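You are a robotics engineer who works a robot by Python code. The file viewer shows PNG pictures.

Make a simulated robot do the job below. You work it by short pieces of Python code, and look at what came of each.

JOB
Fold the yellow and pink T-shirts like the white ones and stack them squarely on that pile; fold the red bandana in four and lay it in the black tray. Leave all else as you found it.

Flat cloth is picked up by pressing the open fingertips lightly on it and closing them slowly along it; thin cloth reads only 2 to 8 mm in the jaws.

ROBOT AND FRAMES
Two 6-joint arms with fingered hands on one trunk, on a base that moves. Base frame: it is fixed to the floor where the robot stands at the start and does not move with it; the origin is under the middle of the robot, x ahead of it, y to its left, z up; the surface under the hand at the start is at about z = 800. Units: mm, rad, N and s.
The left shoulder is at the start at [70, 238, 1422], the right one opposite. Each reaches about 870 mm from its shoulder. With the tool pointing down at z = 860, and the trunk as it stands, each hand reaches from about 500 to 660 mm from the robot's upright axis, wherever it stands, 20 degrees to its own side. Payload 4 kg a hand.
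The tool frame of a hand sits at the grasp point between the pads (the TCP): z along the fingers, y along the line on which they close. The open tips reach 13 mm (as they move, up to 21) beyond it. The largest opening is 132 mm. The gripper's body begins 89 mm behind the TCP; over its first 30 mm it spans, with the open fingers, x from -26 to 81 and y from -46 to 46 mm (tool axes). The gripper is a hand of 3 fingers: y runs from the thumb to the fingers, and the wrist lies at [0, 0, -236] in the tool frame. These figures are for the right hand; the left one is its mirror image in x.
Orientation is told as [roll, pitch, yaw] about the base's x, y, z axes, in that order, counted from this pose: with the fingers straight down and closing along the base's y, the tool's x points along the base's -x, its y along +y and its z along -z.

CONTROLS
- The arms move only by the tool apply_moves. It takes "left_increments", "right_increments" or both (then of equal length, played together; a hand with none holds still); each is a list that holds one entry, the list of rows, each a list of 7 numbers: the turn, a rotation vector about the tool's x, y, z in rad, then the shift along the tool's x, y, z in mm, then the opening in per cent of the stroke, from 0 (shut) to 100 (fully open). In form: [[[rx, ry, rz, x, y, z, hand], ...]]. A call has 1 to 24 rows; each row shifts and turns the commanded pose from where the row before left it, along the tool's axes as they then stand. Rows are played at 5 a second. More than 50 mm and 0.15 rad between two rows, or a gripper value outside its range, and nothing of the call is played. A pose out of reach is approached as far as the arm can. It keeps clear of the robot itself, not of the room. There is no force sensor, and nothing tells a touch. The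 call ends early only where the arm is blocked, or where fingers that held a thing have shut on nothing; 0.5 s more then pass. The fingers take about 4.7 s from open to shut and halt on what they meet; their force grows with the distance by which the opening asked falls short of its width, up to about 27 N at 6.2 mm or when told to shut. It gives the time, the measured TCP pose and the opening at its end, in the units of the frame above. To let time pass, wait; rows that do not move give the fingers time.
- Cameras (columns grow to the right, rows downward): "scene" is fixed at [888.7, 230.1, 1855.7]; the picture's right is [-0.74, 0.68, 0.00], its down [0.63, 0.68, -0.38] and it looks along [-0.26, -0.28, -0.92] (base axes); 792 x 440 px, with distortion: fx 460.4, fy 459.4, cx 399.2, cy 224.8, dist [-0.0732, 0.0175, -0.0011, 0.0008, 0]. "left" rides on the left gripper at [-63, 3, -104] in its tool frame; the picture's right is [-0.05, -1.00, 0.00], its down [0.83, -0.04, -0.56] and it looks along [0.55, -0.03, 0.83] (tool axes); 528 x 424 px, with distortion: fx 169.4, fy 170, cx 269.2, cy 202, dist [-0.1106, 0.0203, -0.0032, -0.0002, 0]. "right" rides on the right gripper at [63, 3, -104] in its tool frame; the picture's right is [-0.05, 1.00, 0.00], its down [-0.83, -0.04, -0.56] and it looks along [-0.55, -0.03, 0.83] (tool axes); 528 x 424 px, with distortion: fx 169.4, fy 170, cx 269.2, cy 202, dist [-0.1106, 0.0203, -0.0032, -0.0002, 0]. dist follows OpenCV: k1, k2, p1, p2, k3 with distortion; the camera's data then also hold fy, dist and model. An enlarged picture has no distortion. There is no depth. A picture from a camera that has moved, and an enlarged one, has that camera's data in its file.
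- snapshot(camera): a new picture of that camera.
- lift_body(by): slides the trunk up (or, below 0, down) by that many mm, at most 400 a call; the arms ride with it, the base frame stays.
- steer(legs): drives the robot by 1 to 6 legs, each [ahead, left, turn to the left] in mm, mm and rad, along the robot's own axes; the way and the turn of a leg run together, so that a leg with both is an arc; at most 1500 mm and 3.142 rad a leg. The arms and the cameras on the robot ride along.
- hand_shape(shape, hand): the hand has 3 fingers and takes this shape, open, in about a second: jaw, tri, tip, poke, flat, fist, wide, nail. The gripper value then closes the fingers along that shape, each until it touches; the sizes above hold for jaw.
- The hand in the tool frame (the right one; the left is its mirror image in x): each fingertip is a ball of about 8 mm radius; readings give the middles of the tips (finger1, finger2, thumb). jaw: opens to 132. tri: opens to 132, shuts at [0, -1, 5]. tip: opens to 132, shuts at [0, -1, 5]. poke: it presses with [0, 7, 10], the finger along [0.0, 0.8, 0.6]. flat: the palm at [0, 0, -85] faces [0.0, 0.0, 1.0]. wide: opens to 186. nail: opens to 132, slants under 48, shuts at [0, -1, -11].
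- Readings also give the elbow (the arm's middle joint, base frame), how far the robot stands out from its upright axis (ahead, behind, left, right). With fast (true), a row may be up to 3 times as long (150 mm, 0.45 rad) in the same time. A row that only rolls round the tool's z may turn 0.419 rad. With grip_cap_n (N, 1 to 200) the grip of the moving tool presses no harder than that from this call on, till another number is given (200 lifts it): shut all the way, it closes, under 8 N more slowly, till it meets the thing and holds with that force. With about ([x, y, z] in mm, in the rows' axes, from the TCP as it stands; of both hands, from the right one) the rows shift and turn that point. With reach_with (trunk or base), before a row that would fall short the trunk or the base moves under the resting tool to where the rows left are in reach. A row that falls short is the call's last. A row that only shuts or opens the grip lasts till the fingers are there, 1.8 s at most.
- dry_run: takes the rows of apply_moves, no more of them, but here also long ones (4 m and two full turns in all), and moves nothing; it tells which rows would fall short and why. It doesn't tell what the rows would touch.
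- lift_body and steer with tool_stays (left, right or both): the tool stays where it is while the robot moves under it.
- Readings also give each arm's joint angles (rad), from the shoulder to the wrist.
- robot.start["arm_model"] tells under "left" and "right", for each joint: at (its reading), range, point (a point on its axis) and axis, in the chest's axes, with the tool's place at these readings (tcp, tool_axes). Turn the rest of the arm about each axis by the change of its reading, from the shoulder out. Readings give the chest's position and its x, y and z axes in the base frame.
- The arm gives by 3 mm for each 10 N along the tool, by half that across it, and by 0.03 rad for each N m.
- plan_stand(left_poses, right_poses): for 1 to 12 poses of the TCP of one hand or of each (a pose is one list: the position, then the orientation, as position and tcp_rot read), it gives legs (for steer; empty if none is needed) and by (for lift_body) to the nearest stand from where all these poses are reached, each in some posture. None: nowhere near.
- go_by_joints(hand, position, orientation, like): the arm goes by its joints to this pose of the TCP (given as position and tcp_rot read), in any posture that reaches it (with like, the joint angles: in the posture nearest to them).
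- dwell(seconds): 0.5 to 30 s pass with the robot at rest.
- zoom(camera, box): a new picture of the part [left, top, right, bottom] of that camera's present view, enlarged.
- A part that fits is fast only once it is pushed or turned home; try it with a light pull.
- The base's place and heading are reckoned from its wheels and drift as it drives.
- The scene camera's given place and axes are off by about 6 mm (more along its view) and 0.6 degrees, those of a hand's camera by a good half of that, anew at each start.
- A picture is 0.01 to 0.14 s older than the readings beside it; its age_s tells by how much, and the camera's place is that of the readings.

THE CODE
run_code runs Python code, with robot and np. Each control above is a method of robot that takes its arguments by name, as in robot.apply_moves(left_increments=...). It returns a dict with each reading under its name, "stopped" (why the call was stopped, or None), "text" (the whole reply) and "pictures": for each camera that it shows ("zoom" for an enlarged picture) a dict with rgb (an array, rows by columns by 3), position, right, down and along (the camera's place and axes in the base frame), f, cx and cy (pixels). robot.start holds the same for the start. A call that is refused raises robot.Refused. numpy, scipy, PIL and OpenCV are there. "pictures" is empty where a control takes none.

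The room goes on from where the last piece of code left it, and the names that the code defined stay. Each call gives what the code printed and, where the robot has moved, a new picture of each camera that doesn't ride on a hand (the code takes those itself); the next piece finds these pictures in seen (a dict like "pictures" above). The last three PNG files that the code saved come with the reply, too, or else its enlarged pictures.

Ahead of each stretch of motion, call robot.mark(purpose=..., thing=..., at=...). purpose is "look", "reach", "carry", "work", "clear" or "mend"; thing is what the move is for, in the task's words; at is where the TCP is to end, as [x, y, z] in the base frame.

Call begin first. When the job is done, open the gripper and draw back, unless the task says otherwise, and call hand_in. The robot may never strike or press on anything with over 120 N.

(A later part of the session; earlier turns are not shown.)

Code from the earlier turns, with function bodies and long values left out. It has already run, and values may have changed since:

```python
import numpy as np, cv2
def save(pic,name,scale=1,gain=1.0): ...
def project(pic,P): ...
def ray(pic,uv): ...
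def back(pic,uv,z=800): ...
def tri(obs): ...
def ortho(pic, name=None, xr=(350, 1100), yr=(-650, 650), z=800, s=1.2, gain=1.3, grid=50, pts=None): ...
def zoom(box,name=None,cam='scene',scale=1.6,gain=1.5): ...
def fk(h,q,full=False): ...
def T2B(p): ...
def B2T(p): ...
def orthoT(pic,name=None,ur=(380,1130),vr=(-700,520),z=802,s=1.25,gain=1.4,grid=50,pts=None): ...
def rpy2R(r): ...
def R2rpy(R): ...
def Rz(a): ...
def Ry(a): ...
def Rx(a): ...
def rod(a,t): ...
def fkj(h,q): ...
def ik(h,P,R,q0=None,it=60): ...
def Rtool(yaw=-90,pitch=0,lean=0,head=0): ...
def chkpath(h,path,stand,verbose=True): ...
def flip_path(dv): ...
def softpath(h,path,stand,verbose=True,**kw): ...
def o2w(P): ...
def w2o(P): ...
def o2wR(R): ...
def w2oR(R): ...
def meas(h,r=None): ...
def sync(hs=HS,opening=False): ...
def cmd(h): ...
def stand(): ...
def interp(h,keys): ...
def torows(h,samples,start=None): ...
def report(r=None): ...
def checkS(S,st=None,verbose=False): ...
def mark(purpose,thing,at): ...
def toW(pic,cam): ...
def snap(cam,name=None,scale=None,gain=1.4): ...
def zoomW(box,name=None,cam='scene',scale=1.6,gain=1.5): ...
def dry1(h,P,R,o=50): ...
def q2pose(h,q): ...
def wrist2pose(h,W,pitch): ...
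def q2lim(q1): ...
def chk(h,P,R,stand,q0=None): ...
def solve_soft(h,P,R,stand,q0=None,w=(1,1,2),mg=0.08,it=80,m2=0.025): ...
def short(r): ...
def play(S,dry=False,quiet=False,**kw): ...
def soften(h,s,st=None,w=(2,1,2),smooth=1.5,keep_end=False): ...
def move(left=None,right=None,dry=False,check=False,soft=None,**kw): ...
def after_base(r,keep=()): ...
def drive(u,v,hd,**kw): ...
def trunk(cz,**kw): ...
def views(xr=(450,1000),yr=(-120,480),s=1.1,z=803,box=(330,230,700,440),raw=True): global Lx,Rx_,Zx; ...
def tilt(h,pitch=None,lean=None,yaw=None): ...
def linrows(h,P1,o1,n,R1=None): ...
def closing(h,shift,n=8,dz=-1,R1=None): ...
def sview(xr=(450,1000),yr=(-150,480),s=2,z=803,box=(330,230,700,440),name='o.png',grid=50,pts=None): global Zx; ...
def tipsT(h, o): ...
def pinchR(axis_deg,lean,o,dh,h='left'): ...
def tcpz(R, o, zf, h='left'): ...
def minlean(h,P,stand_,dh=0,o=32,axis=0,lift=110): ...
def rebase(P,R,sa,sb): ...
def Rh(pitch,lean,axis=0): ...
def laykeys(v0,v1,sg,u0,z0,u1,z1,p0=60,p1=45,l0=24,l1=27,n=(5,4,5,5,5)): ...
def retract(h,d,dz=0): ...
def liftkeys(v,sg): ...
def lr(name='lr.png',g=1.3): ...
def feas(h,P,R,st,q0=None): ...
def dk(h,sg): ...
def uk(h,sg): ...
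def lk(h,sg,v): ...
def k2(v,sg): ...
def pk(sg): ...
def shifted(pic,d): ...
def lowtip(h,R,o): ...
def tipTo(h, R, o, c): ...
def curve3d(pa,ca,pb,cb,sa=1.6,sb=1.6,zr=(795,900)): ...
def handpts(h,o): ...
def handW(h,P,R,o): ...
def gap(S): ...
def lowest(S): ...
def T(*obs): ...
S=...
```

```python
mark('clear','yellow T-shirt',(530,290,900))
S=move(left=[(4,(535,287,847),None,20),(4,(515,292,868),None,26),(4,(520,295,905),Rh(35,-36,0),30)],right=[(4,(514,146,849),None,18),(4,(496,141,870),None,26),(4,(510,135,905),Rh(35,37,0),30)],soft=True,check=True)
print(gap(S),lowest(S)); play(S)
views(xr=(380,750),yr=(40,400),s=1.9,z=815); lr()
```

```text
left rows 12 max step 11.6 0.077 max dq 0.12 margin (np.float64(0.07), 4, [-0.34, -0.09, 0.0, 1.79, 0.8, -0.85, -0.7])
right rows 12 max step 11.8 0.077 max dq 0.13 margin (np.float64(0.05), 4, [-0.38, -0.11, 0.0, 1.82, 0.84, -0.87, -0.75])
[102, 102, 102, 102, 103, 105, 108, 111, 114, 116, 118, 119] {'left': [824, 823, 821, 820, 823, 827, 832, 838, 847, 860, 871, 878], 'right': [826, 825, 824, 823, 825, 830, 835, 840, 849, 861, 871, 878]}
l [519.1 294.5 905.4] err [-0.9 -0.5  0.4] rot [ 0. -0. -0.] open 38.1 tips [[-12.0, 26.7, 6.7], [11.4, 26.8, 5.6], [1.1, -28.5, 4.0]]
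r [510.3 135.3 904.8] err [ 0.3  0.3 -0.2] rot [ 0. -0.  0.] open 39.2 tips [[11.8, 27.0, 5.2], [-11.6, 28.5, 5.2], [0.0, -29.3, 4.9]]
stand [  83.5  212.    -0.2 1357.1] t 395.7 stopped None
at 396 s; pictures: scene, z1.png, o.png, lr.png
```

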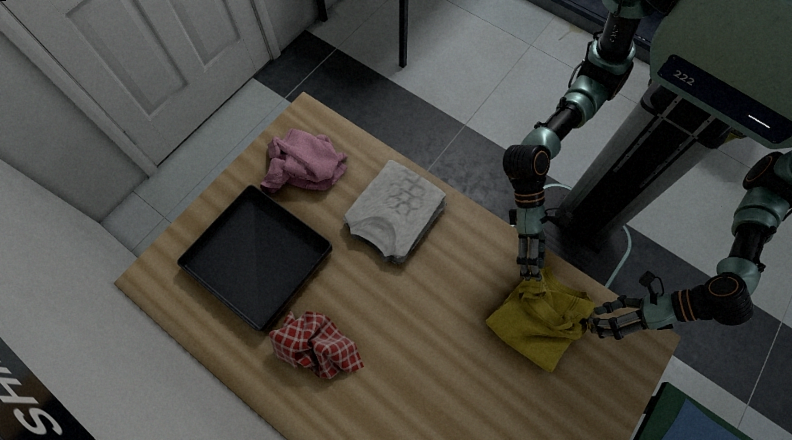

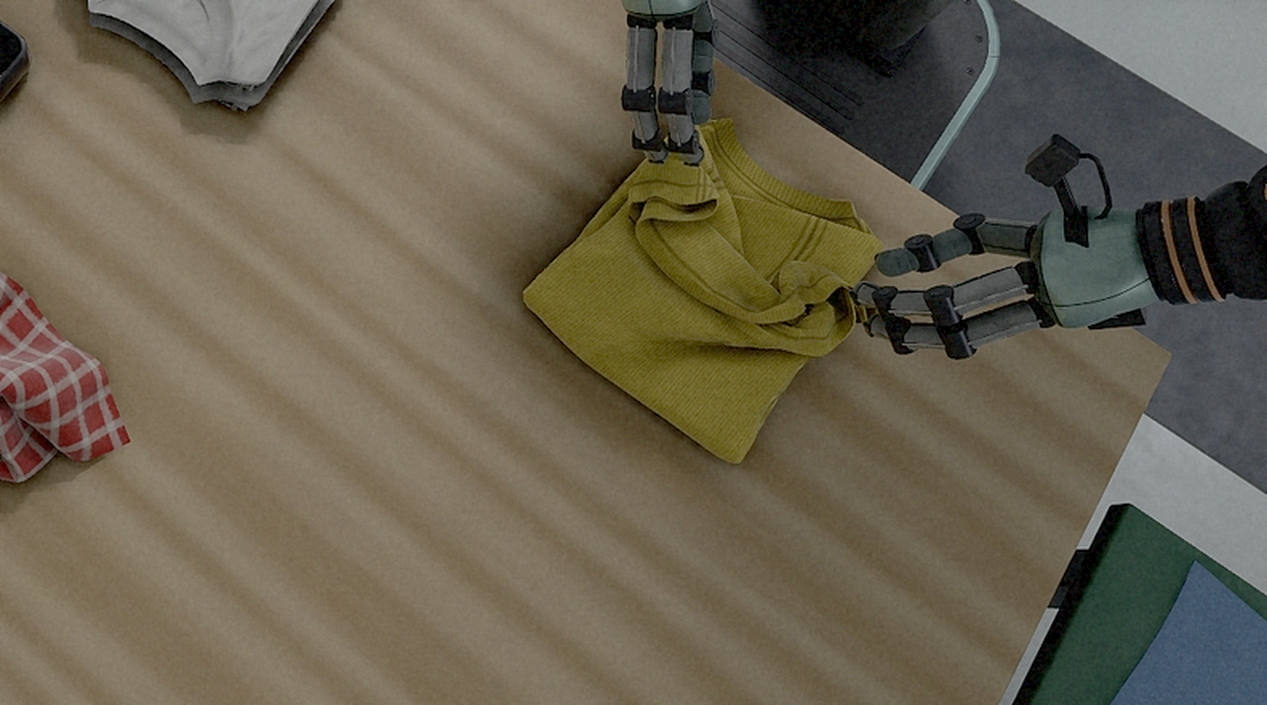

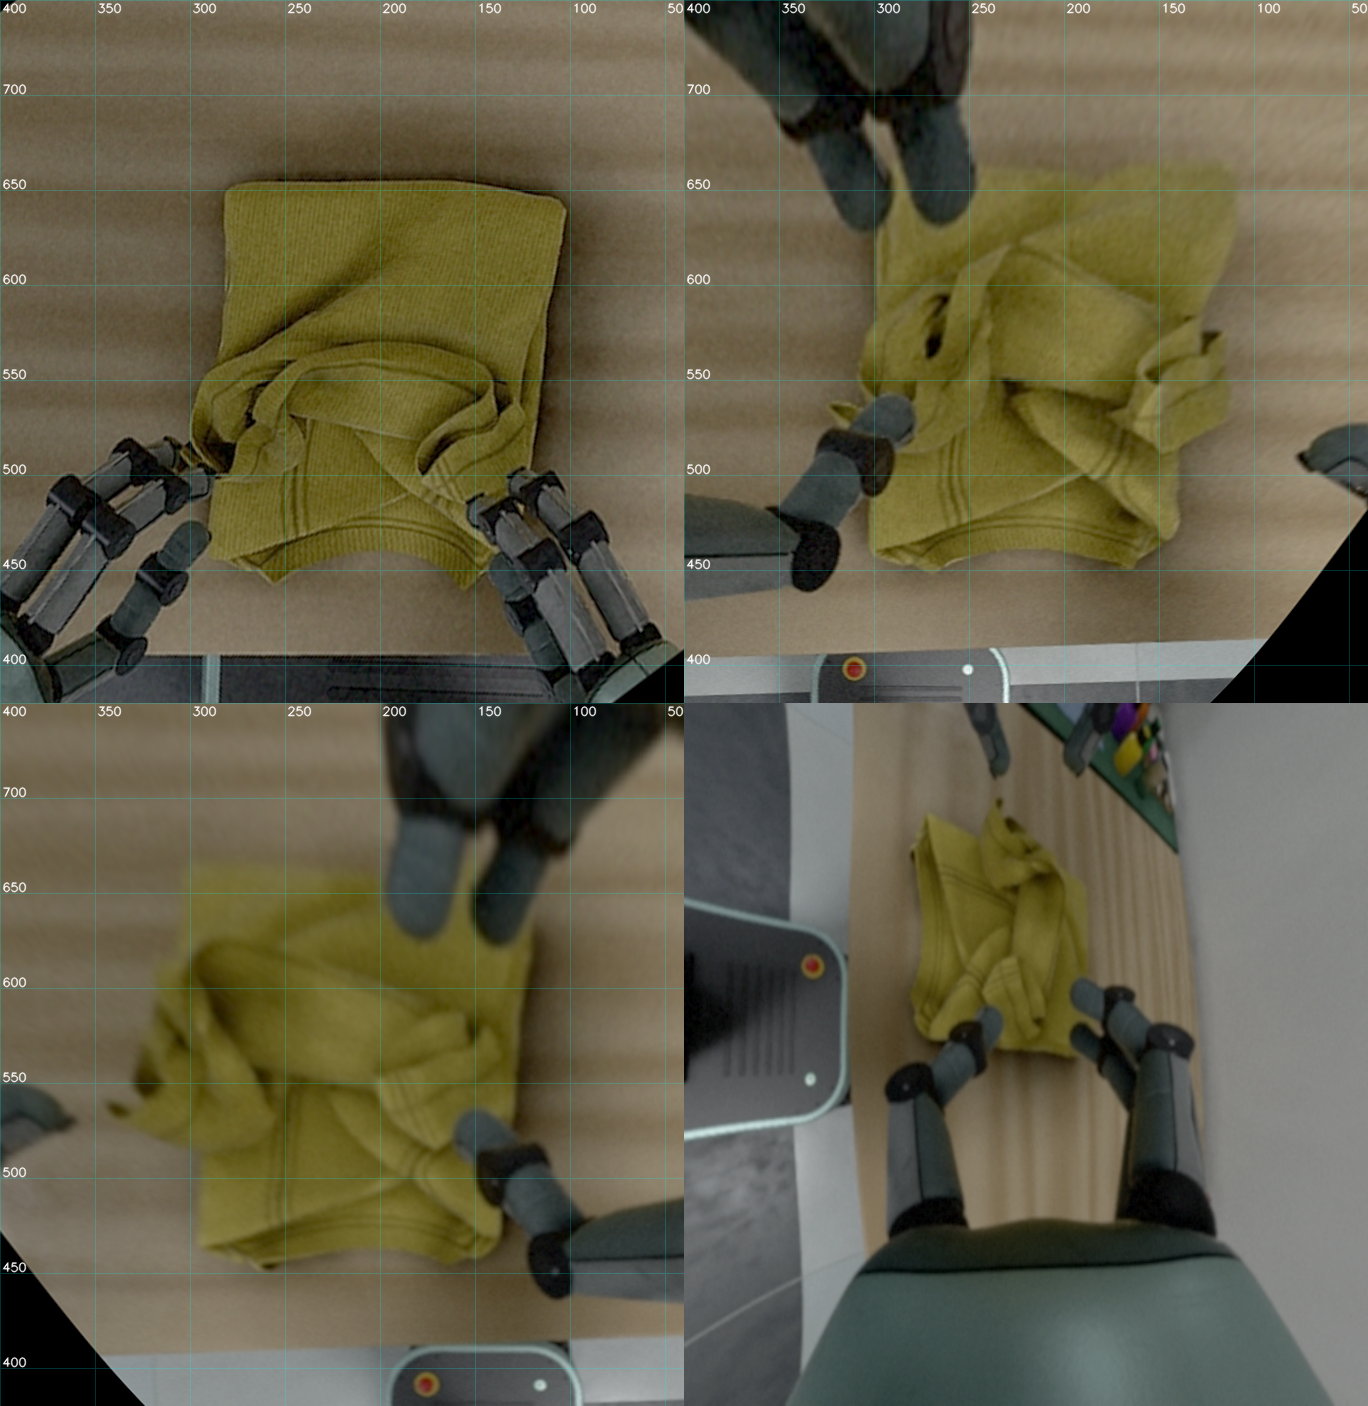

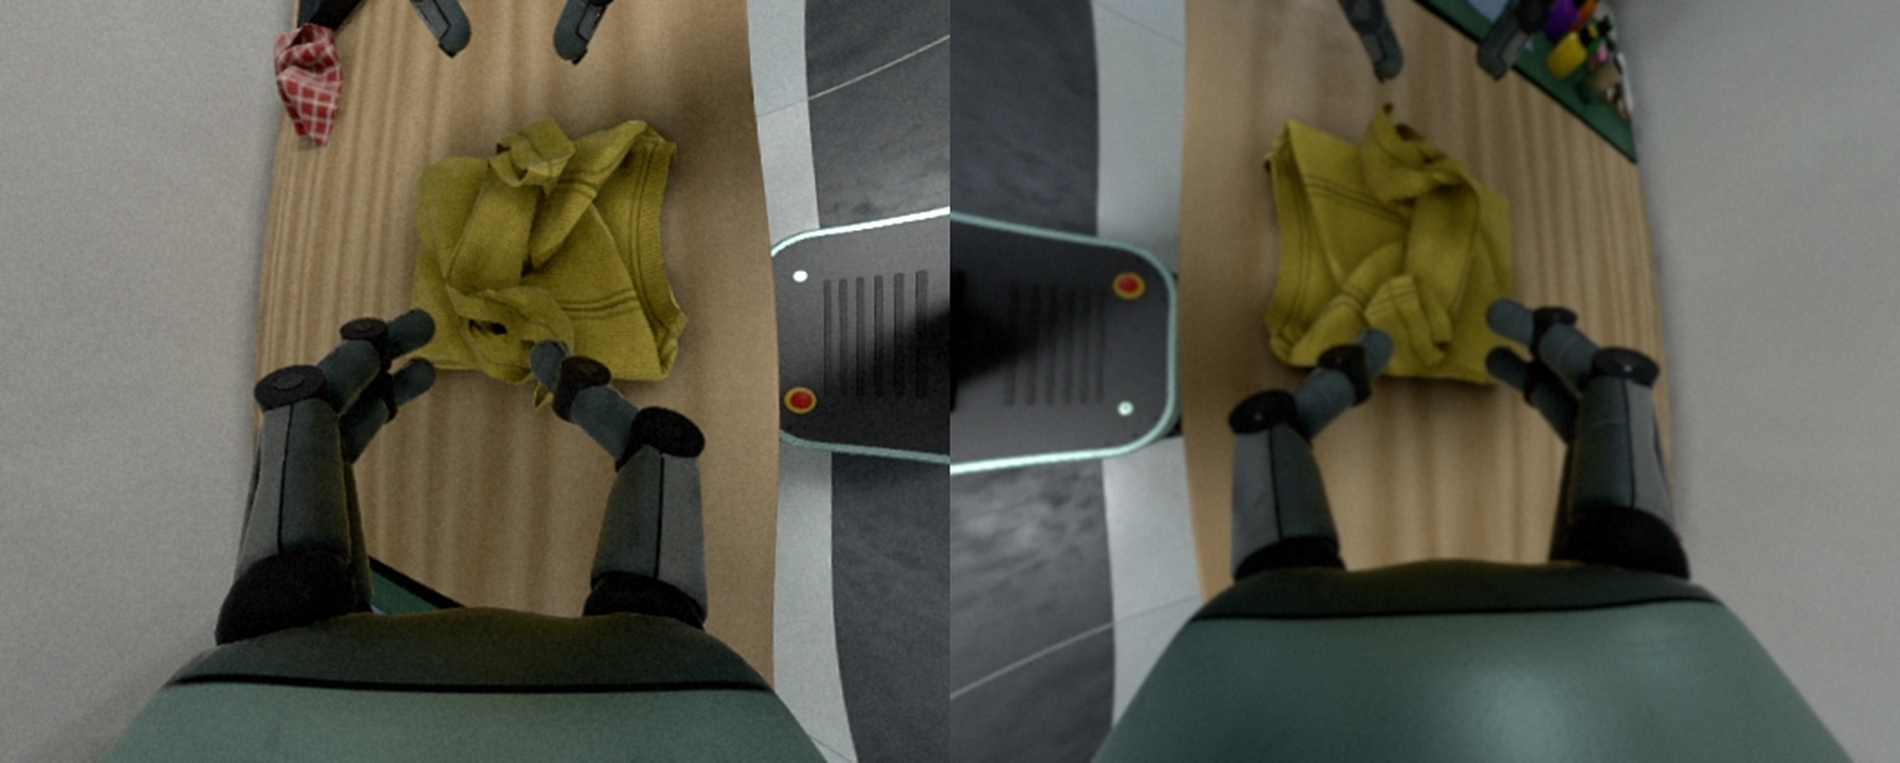

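```python
ZS=zoomW((480,265,612,365),'zs.png','scene'); ZL=zoomW((215,55,395,235),'zl.png','left'); ZR=zoomW((160,50,340,225),'zr.png','right')
```

```text
at 396 s; pictures: zs.png, zl.png, zr.png
```

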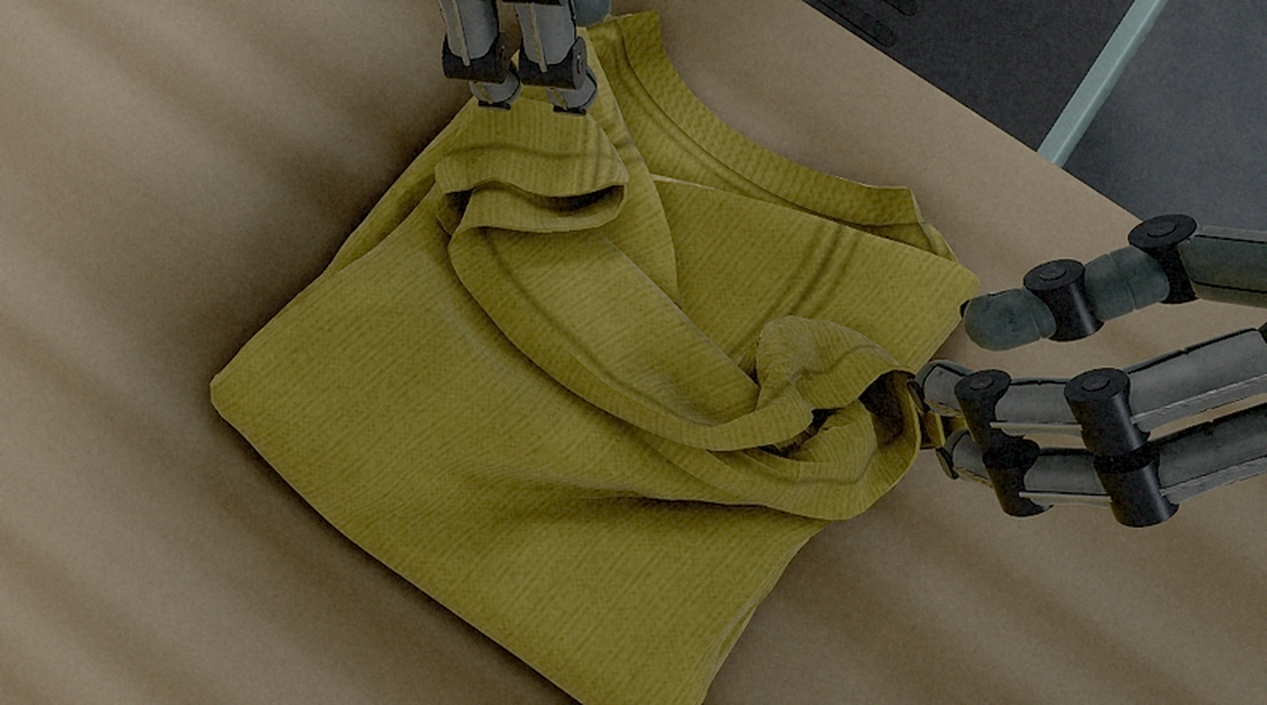

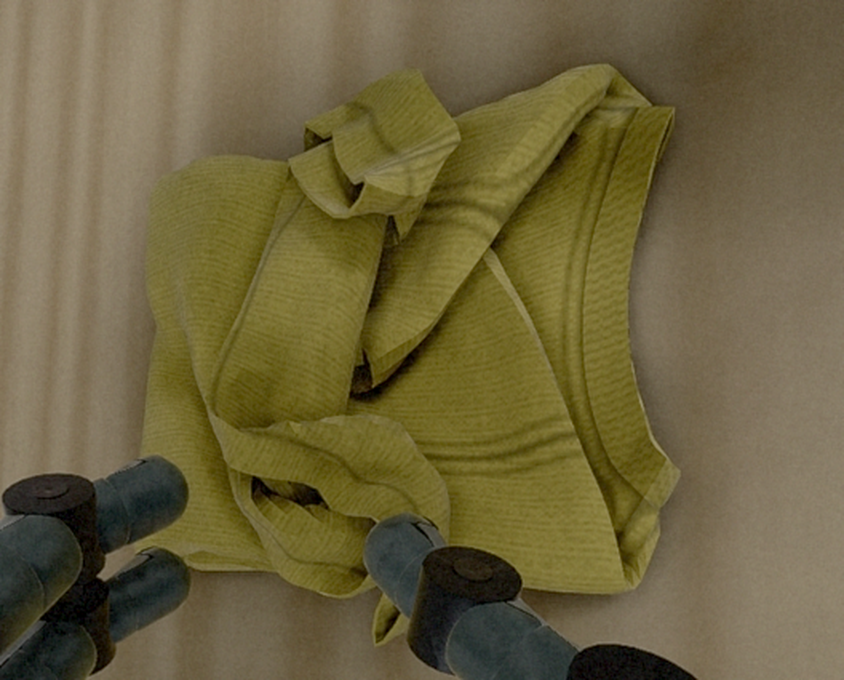

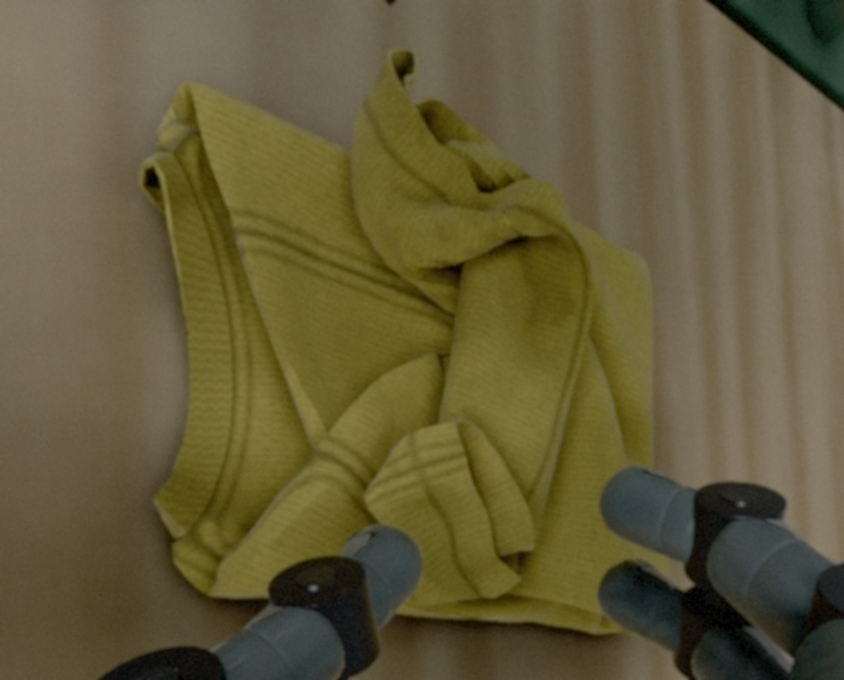

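```python
ZSo=shifted(ZS,(6,12,0))
print('hem edge'); curve3d(ZL,[(290,165),(262,260),(235,330),(212,395),(222,432),(250,462)],ZSo,[(452,238),(455,275),(490,330),(540,375),(600,408),(680,443),(720,450),(780,440),(812,425)],zr=(810,890))
print('turn-back fold'); curve3d(ZL,[(388,220),(368,300),(350,400)],ZSo,[(605,235),(680,305),(755,380)],zr=(810,890))
T((ZSo,(622,187)),(ZL,(355,190)),(ZR,(462,422)))
T((ZSo,(912,375)),(ZR,(400,52)))
T((ZSo,(940,447)),(ZL,(378,643)))
T((ZSo,(660,12)),(ZL,(674,108)),(ZR,(153,498)))
T((ZSo,(908,188)),(ZL,(680,472)),(ZR,(140,178)))
T((ZSo,(212,395)),(ZL,(170,170)),(ZR,(618,632)))
```

```text
hem edge
[565. 153. 838.] 0.4
[581. 180. 832.] 0.3
[585. 211. 842.] 0.3
[584. 239. 854.] 0.5
[577. 253. 856.] 0.3
[566. 264. 855.] 0.2
turn-back fold
[527. 186. 838.] 16.0
[535. 208. 834.] 0.2
[540. 241. 834.] 0.3
[527. 186. 860.] [[-2.0, 4.9], [0.7, -6.8], [-3.6, -3.9]]
[517. 292. 855.] [[7.0, -1.5], [3.3, 8.8]]
[527. 318. 833.] [[7.8, 6.0], [2.1, -8.6]]
[450. 167. 821.] [[-6.7, 2.3], [-0.1, -4.0], [-7.6, -8.6]]
[448. 267. 807.] [[-6.1, 2.5], [-1.5, -0.9], [-7.7, -9.0]]
[644. 117. 813.] [[2.7, -6.4], [7.3, 9.4], [10.7, 4.2]]
at 396 s; pictures: none, as the robot has not moved
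```

```python
def spreadrows(h,F0,zf,zt,o0,o1,n,lean0,lean1,axis=0,slide=0):
    """lowest finger stays at F0 (u,v) with underside zf, the thumb travels with underside zt (may be a pair)"""
    out=[]; zt=np.atleast_1d(zt)
    for t in np.linspace(0,1,n+1):
        o=o0+(o1-o0)*t; ztt=zt[0]+(zt[-1]-zt[0])*t
        R,p=pinchR(axis,lean0+(lean1-lean0)*t,o,zf-ztt,h)
        Tt=tipsT(h,o)@R.T; f=Tt[np.argmin(Tt[:2,2])]
        out.append((np.array([F0[0]-slide*t,F0[1],zf+8])-f,R,o/1.32))
    return out
SL=spreadrows('left',(643,280),810,(815,817),14,128,20,-30,-35,3)
SR=spreadrows('right',(637,148),812,(818,818),14,128,20,30,36,-3)
for h,s in (('left',SL),('right',SR)):
    for i in (0,7,14,20):
        P,R,o=s[i]; print(h,np.round(P),(P+tipsT(h,o*1.32)@R.T).round().tolist())
S=move(left=[(8,SL[0][0]+[-8,6,62],SL[0][1],14/1.32),(5,SL[0][0],SL[0][1],None)],right=[(8,SR[0][0]+[-8,-6,62],SR[0][1],14/1.32),(5,SR[0][0],SR[0][1],None)],soft=True,check=True)
print(gap(S),lowest(S))
S2={'left':SL[1:],'right':SR[1:]}; checkS(S2); print(gap(S2))
```

```text
left [628. 271. 827.] [[643.0, 280.0, 818.0], [643.0, 259.0, 830.0], [612.0, 269.0, 823.0]]
left [608. 271. 828.] [[643.0, 280.0, 818.0], [644.0, 260.0, 831.0], [573.0, 267.0, 824.0]]
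left [588. 270. 828.] [[643.0, 280.0, 818.0], [644.0, 260.0, 831.0], [533.0, 265.0, 824.0]]
left [571. 269. 829.] [[643.0, 280.0, 818.0], [644.0, 260.0, 832.0], [499.0, 263.0, 825.0]]
right [622. 157. 830.] [[638.0, 169.0, 832.0], [637.0, 148.0, 820.0], [606.0, 159.0, 826.0]]
right [602. 157. 830.] [[638.0, 168.0, 833.0], [637.0, 148.0, 820.0], [567.0, 161.0, 826.0]]
right [582. 158. 830.] [[638.0, 168.0, 833.0], [637.0, 148.0, 820.0], [527.0, 163.0, 826.0]]
right [565. 158. 830.] [[638.0, 167.0, 834.0], [637.0, 148.0, 820.0], [493.0, 164.0, 826.0]]
left rows 13 max step 16.9 0.097 max dq 0.11 margin (np.float64(0.03), 4, [0.14, -0.13, 0.0, 1.67, 0.43, -1.57, 0.03])
right rows 13 max step 17.6 0.102 max dq 0.11 margin (np.float64(0.03), 3, [0.03, -0.13, 0.0, 1.78, 0.48, -1.53, -0.04])
[117, 113, 109, 104, 99, 95, 90, 87, 84, 81, 78, 76, 74] {'left': [878, 880, 881, 881, 881, 880, 876, 872, 864, 849, 833, 818, 810], 'right': [879, 880, 881, 883, 883, 881, 877, 874, 866, 851, 835, 820, 812]}
left rows 20 max step 132.6 0.564 max dq 0.01 margin (np.float64(0.04), 3, [0.34, -0.12, 0.0, 1.2, 0.42, -1.46, 0.05])
right rows 20 max step 134.2 0.591 max dq 0.01 margin (np.float64(0.02), 0, [0.36, -0.14, 0.0, 1.18, 0.39, -1.47, 0.06])
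[71, 72, 73, 74, 75, 75, 76, 76, 76, 76, 76, 76, 76, 77, 77, 77, 77, 77, 77, 77]
at 396 s; pictures: none, as the robot has not moved
```

```python
SL=spreadrows('left',(641,280),809,(815,817),14,130,20,-31,-35,3)
SR=spreadrows('right',(633,148),811,(817,818),14,130,20,32,36,-3)
mark('reach','yellow T-shirt hem',SL[0][0])
move(left=[(8,SL[0][0]+[-4,6,62],SL[0][1],14/1.32),(5,SL[0][0],SL[0][1],None)],right=[(8,SR[0][0]+[-4,-6,62],SR[0][1],14/1.32),(5,SR[0][0],SR[0][1],None)],soft=True)
views(xr=(380,750),yr=(40,400),s=1.9,z=815); lr()
```

```text
left rows 13 max step 17.7 0.101 max dq 0.12 margin (np.float64(0.04), 9, [0.35, -0.12, 0.0, 1.3, 0.42, -1.56, 0.1])
right rows 13 max step 17.9 0.1 max dq 0.11 margin (np.float64(0.03), 3, [0.03, -0.13, 0.0, 1.78, 0.48, -1.52, -0.04])
l [625.3 271.4 827.6] err [-0.4 -0.1  0.8] rot [-0. -0. -0.] open 13.8 tips [[-12.8, 14.9, 5.5], [11.5, 14.1, 4.6], [-0.6, -16.6, 4.2]]
r [618.1 156.2 829.2] err [ 0.4 -0.1  0.3] rot [ 0.01 -0.    0.  ] open 13.5 tips [[12.2, 15.0, 4.7], [-12.0, 14.8, 4.7], [-0.6, -16.1, 3.5]]
stand [  83.5  212.    -0.2 1357.2] t 398.8 stopped None
at 399 s; pictures: scene, z1.png, o.png, lr.png
```

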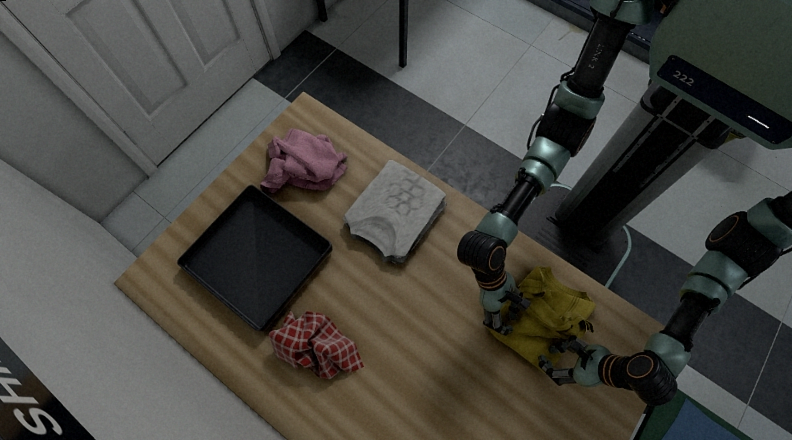

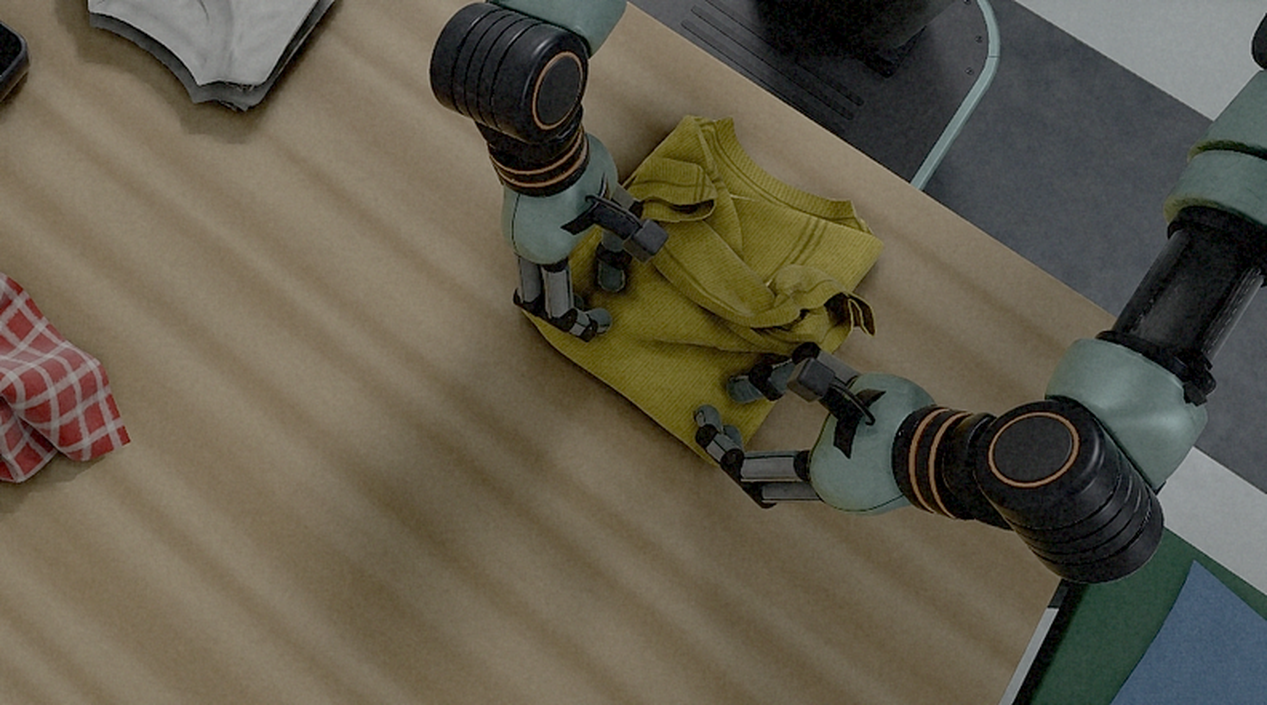

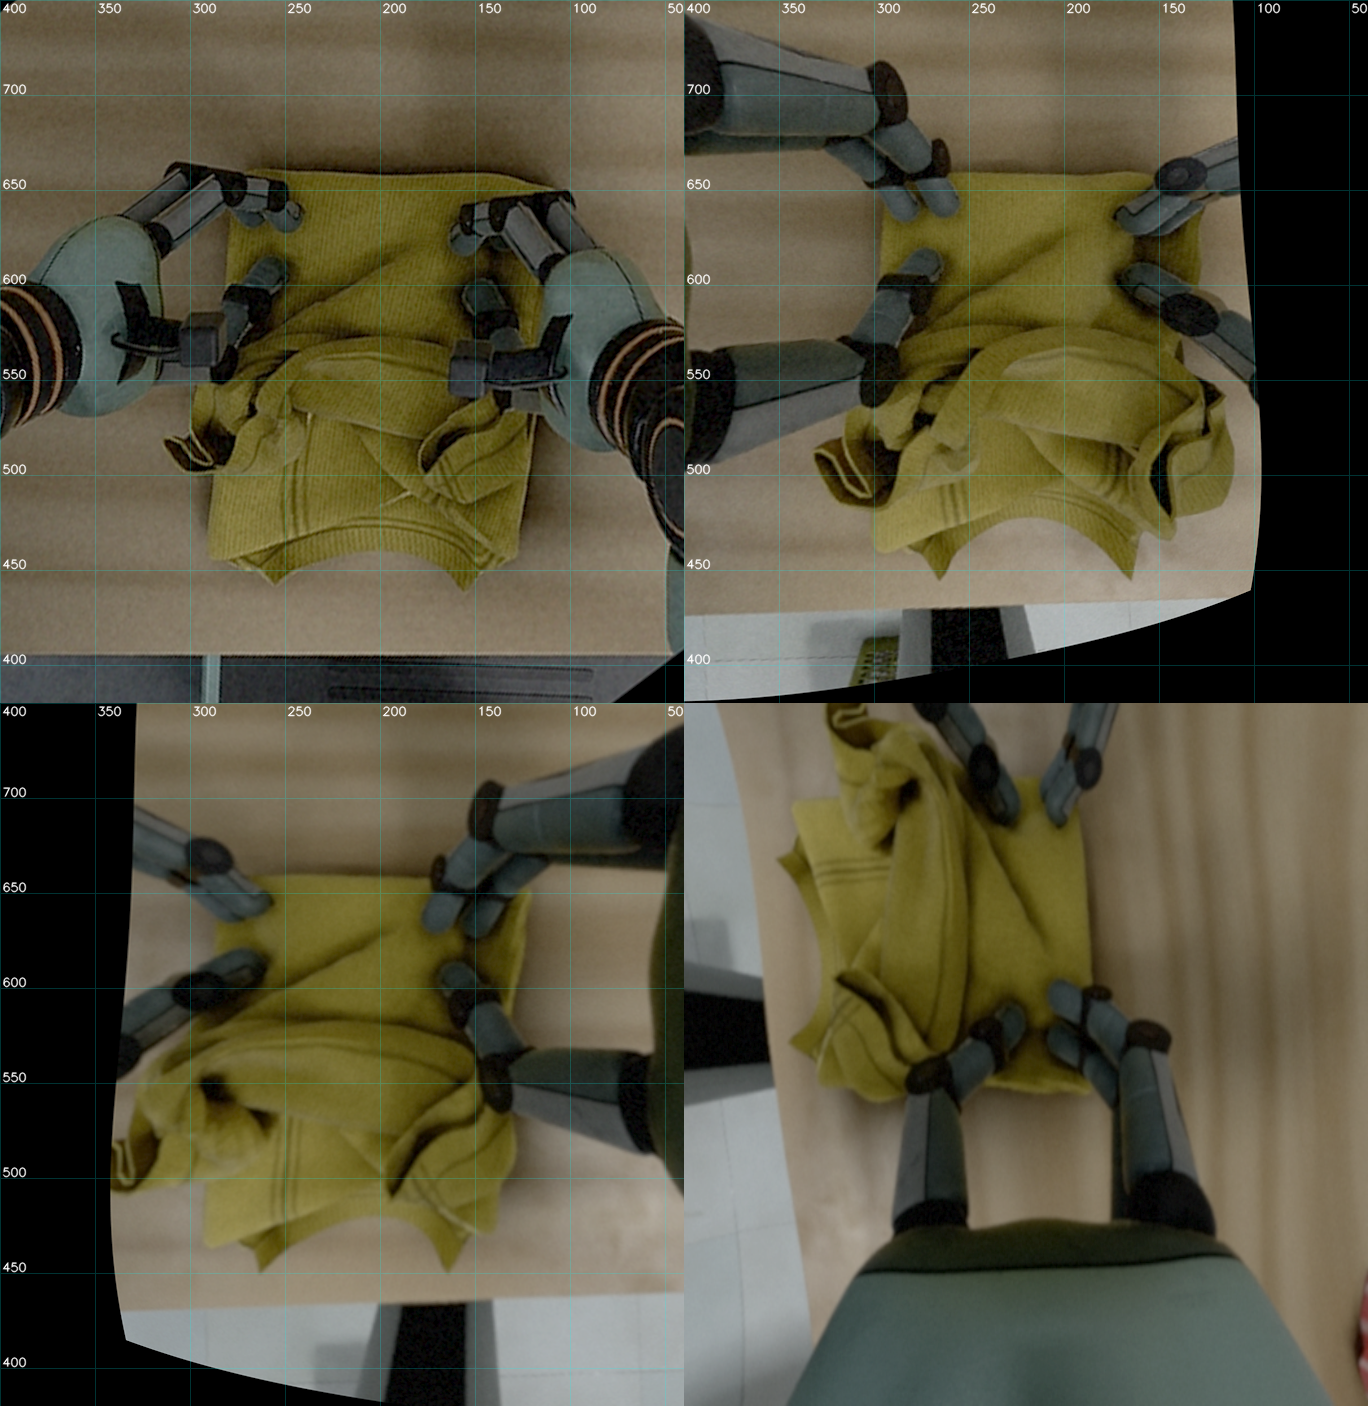

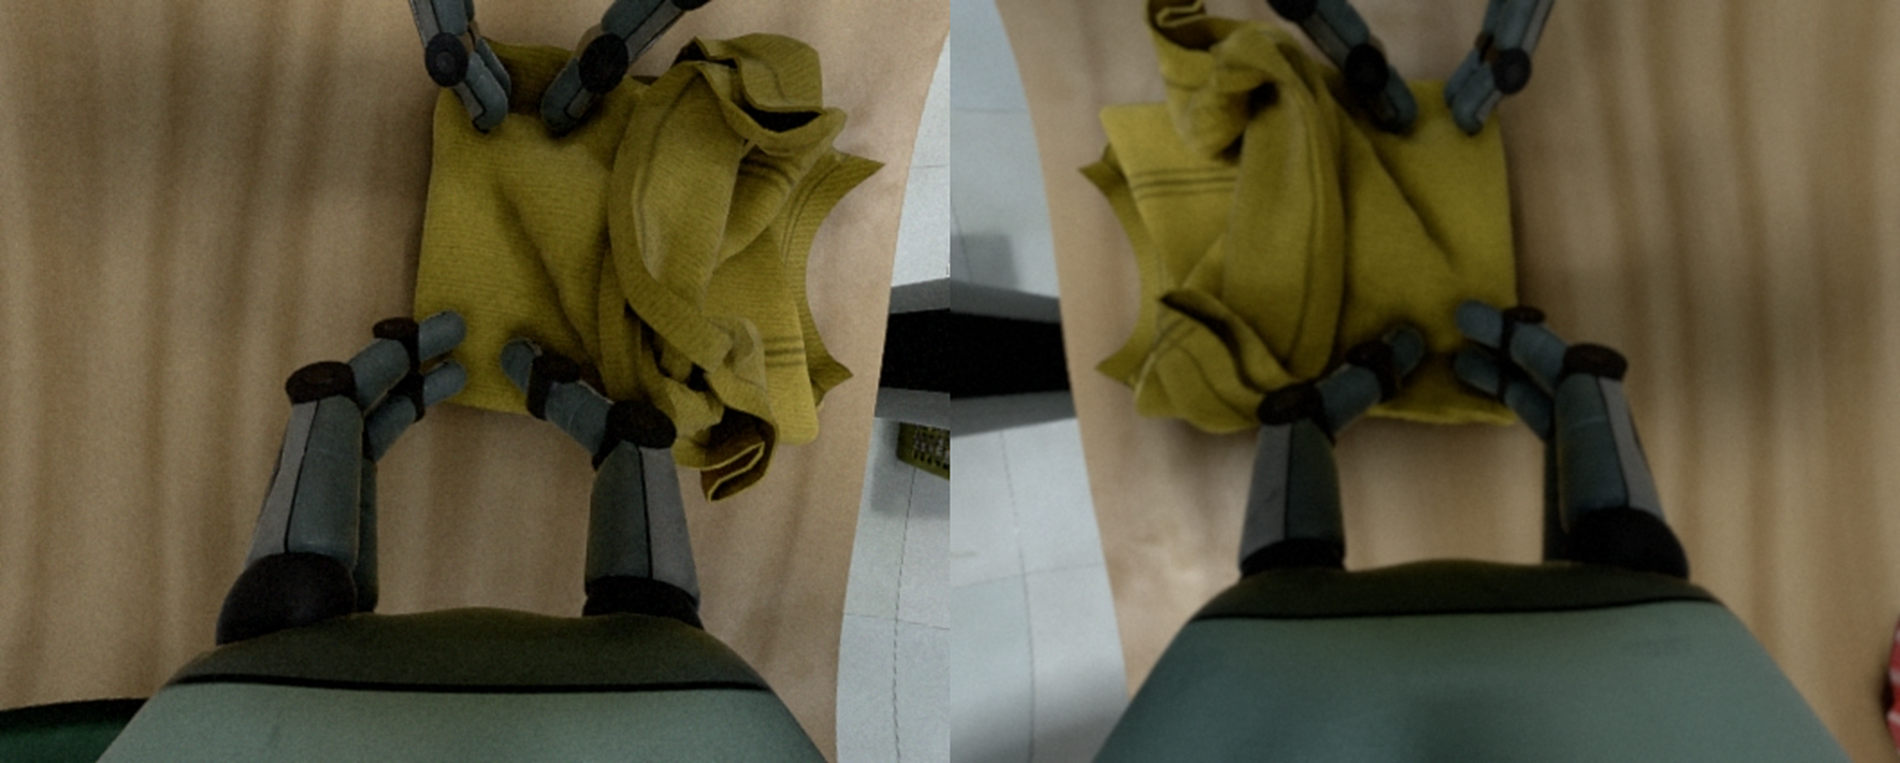

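```python
SL=spreadrows('left',(641,280),806.5,(813,816),14,130,22,-31,-35,1)
SR=spreadrows('right',(633,148),808.5,(815,817),14,130,22,32,36,-3)
mark('work','yellow T-shirt hem',SL[-1][0])
play({'left':SL[1:14],'right':SR[1:14]})
views(xr=(380,750),yr=(40,400),s=1.9,z=815); lr()
```

```text
l [590.8 272.2 825.9] err [-0.9  0.3  0.3] rot [0. 0. 0.] open 83.4 tips [[-12.5, 48.5, 6.1], [11.9, 48.6, 5.1], [-0.9, -53.8, 5.4]]
r [584.  157.3 826.7] err [ 0.  -0.4 -0.6] rot [0. 0. 0.] open 82.6 tips [[12.2, 49.4, 4.8], [-11.5, 49.6, 6.3], [0.4, -52.8, 4.2]]
stand [  83.5  212.    -0.2 1357.1] t 401.9 stopped None
at 402 s; pictures: scene, z1.png, o.png, lr.png
```

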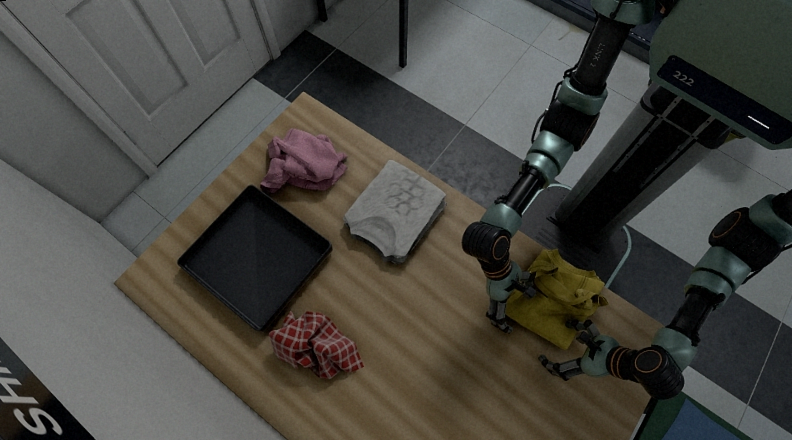

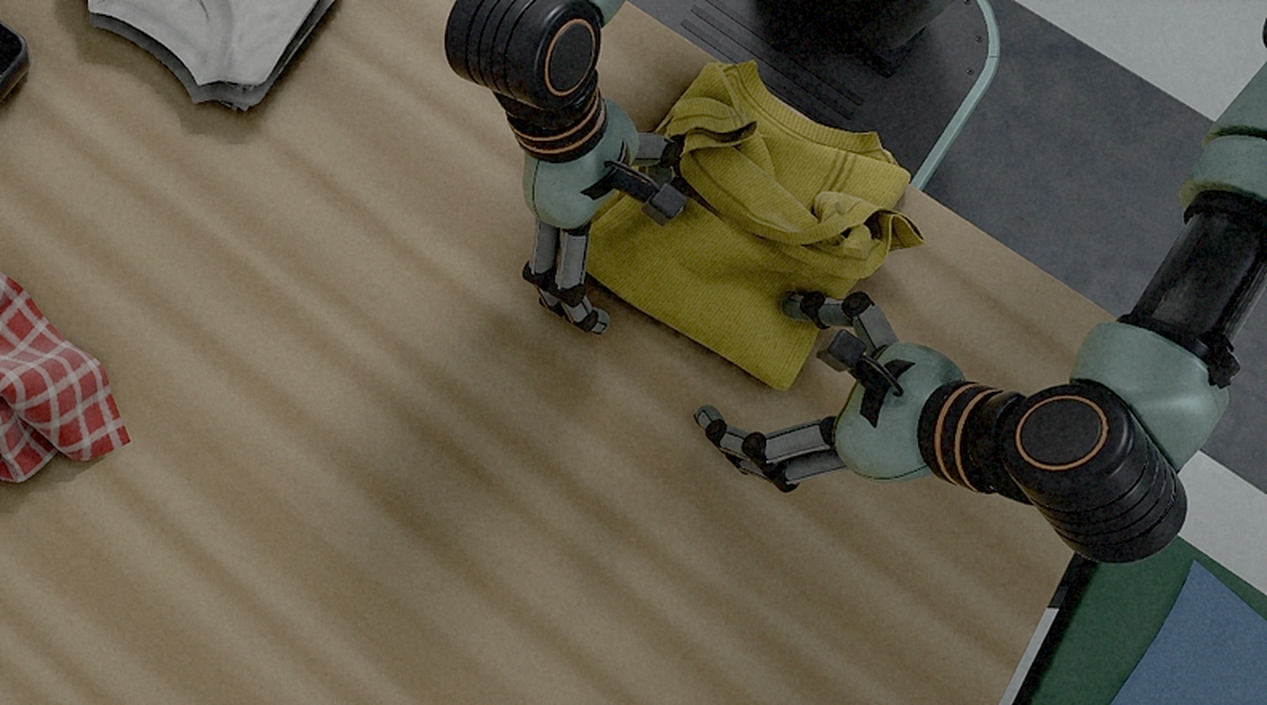

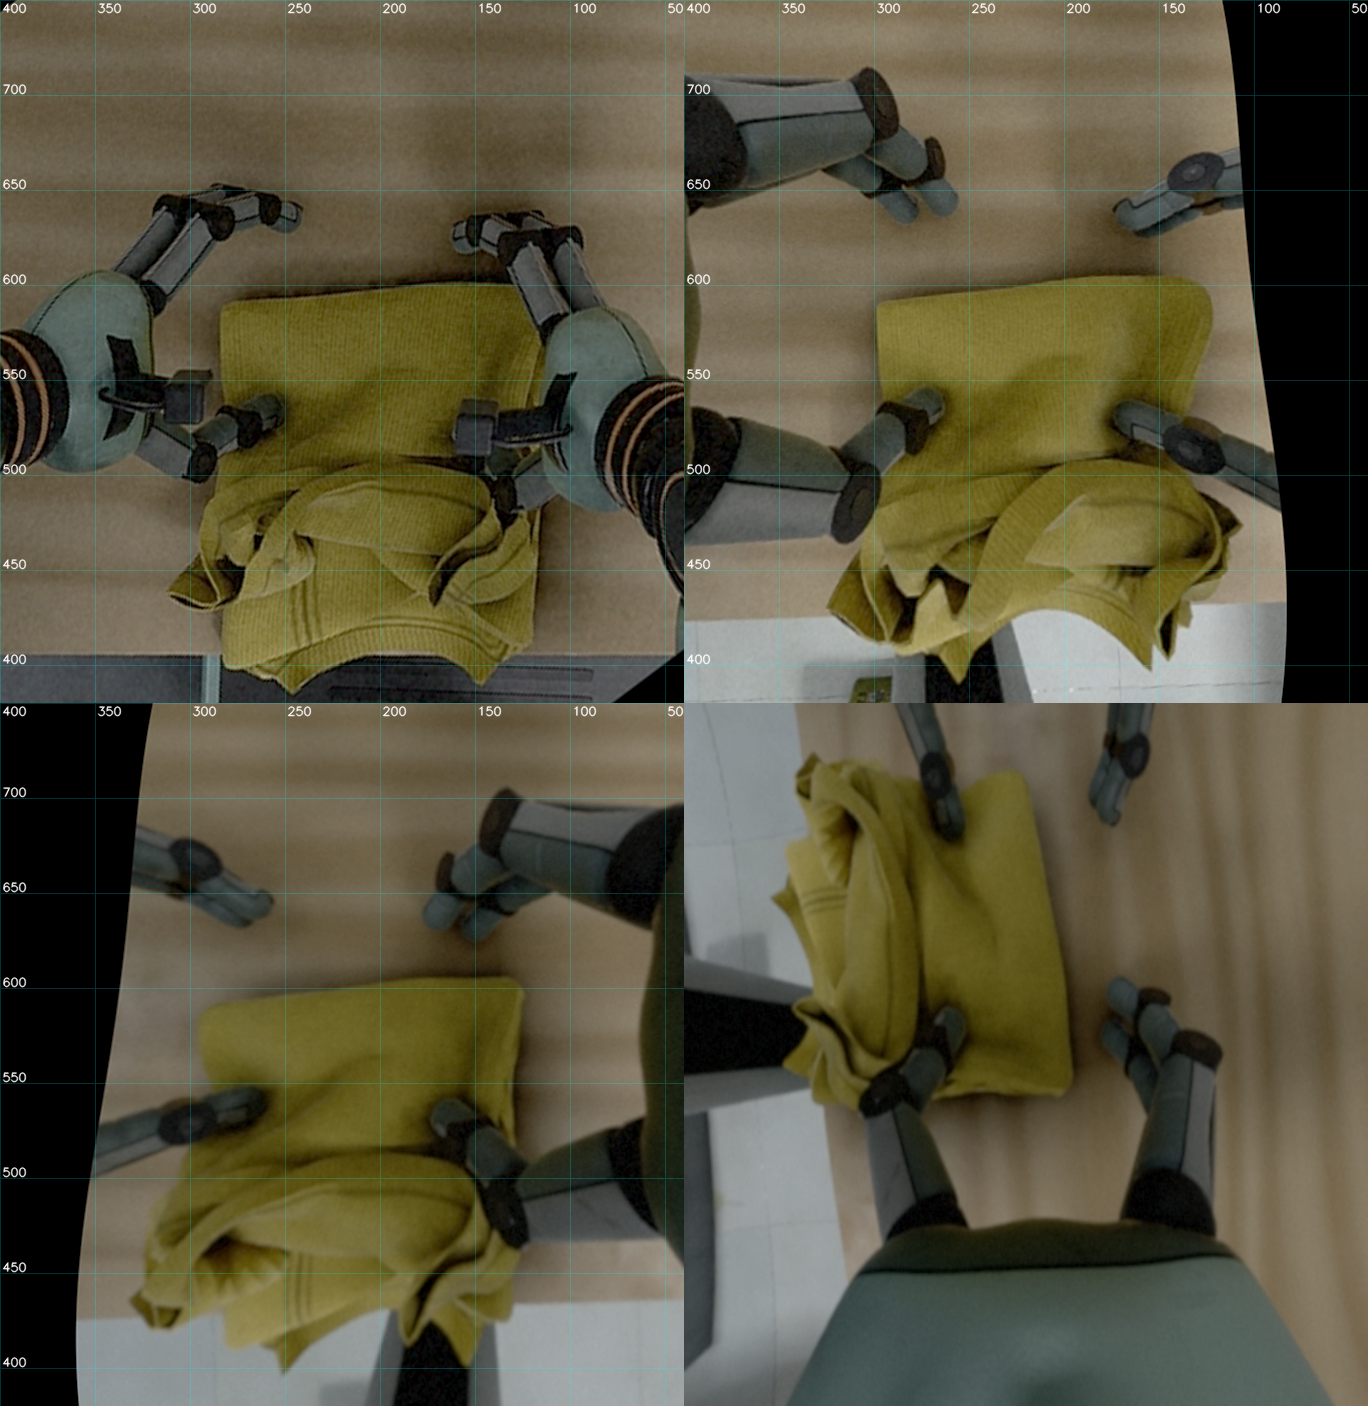

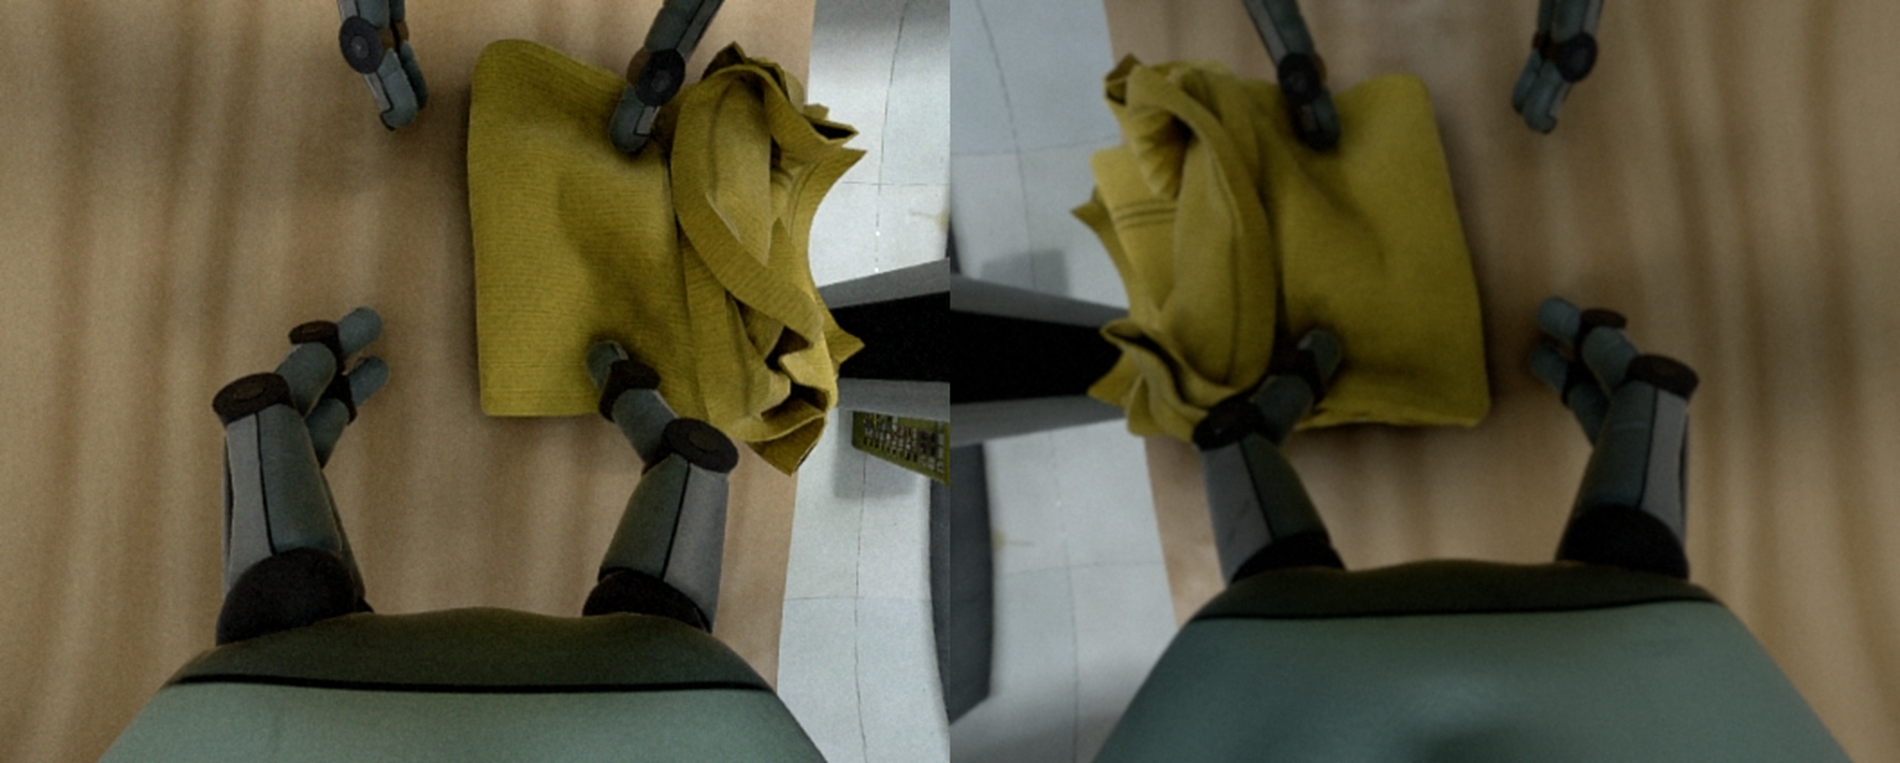

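```python
mark('mend','yellow T-shirt',(670,272,824))
PL,RL=cmd('left'); PR,RR=cmd('right')
RL2,_=pinchR(0,-27,83,0); RR2,_=pinchR(0,28,83,0,'right')
tl=PL+(tipsT('left',83)@RL.T)[2]; tr=PR+(tipsT('right',83)@RR.T)[2]; print(tl,tr)
def thumbTo(h,R,o,c): return np.array(c,float)+[0,0,8]-(tipsT(h,o)@R.T)[2]
PL2=thumbTo('left',RL2,83,(tl[0]+86,tl[1]+2,809.5)); PR2=thumbTo('right',RR2,83,(tr[0]+76,tr[1]+2,812))
S=move(left=[(2,PL+[3,0,-2.5],None,None),(8,PL2,RL2,None)],right=[(2,PR+[3,0,-2.5],None,None),(8,PR2,RR2,None)],soft=True,check=True)
print(gap(S),lowest(S)); play(S)
views(xr=(380,750),yr=(40,400),s=1.9,z=815); lr()
```

```text
[541.54 269.07 822.77] [533.91 162.26 824.18]
left rows 10 max step 14.0 0.024 max dq 0.07 margin (np.float64(0.06), 3, [0.36, -0.1, 0.0, 1.15, 0.47, -1.49, 0.02])
right rows 10 max step 12.3 0.025 max dq 0.06 margin (np.float64(0.03), 4, [0.34, -0.13, 0.0, 1.17, 0.45, -1.47, 0.03])
[77, 77, 76, 76, 75, 73, 68, 63, 59, 57] {'left': [805, 804, 804, 805, 806, 807, 808, 808, 808, 808], 'right': [807, 806, 806, 807, 808, 809, 810, 811, 811, 811]}
l [677.  273.  824.9] err [-0.4  0.3  0.8] rot [-0.  0.  0.] open 82.4 tips [[-12.5, 48.5, 6.1], [11.9, 48.6, 5.1], [-0.4, -49.8, 4.2]]
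r [660.4 162.9 826.4] err [ 0.6  0.4 -0.3] rot [-0.  0. -0.] open 82.1 tips [[12.2, 49.4, 4.8], [-11.5, 49.6, 6.3], [0.1, -50.3, 4.2]]
stand [  83.5  212.    -0.2 1357.1] t 404.7 stopped None
at 405 s; pictures: scene, z1.png, o.png, lr.png
```

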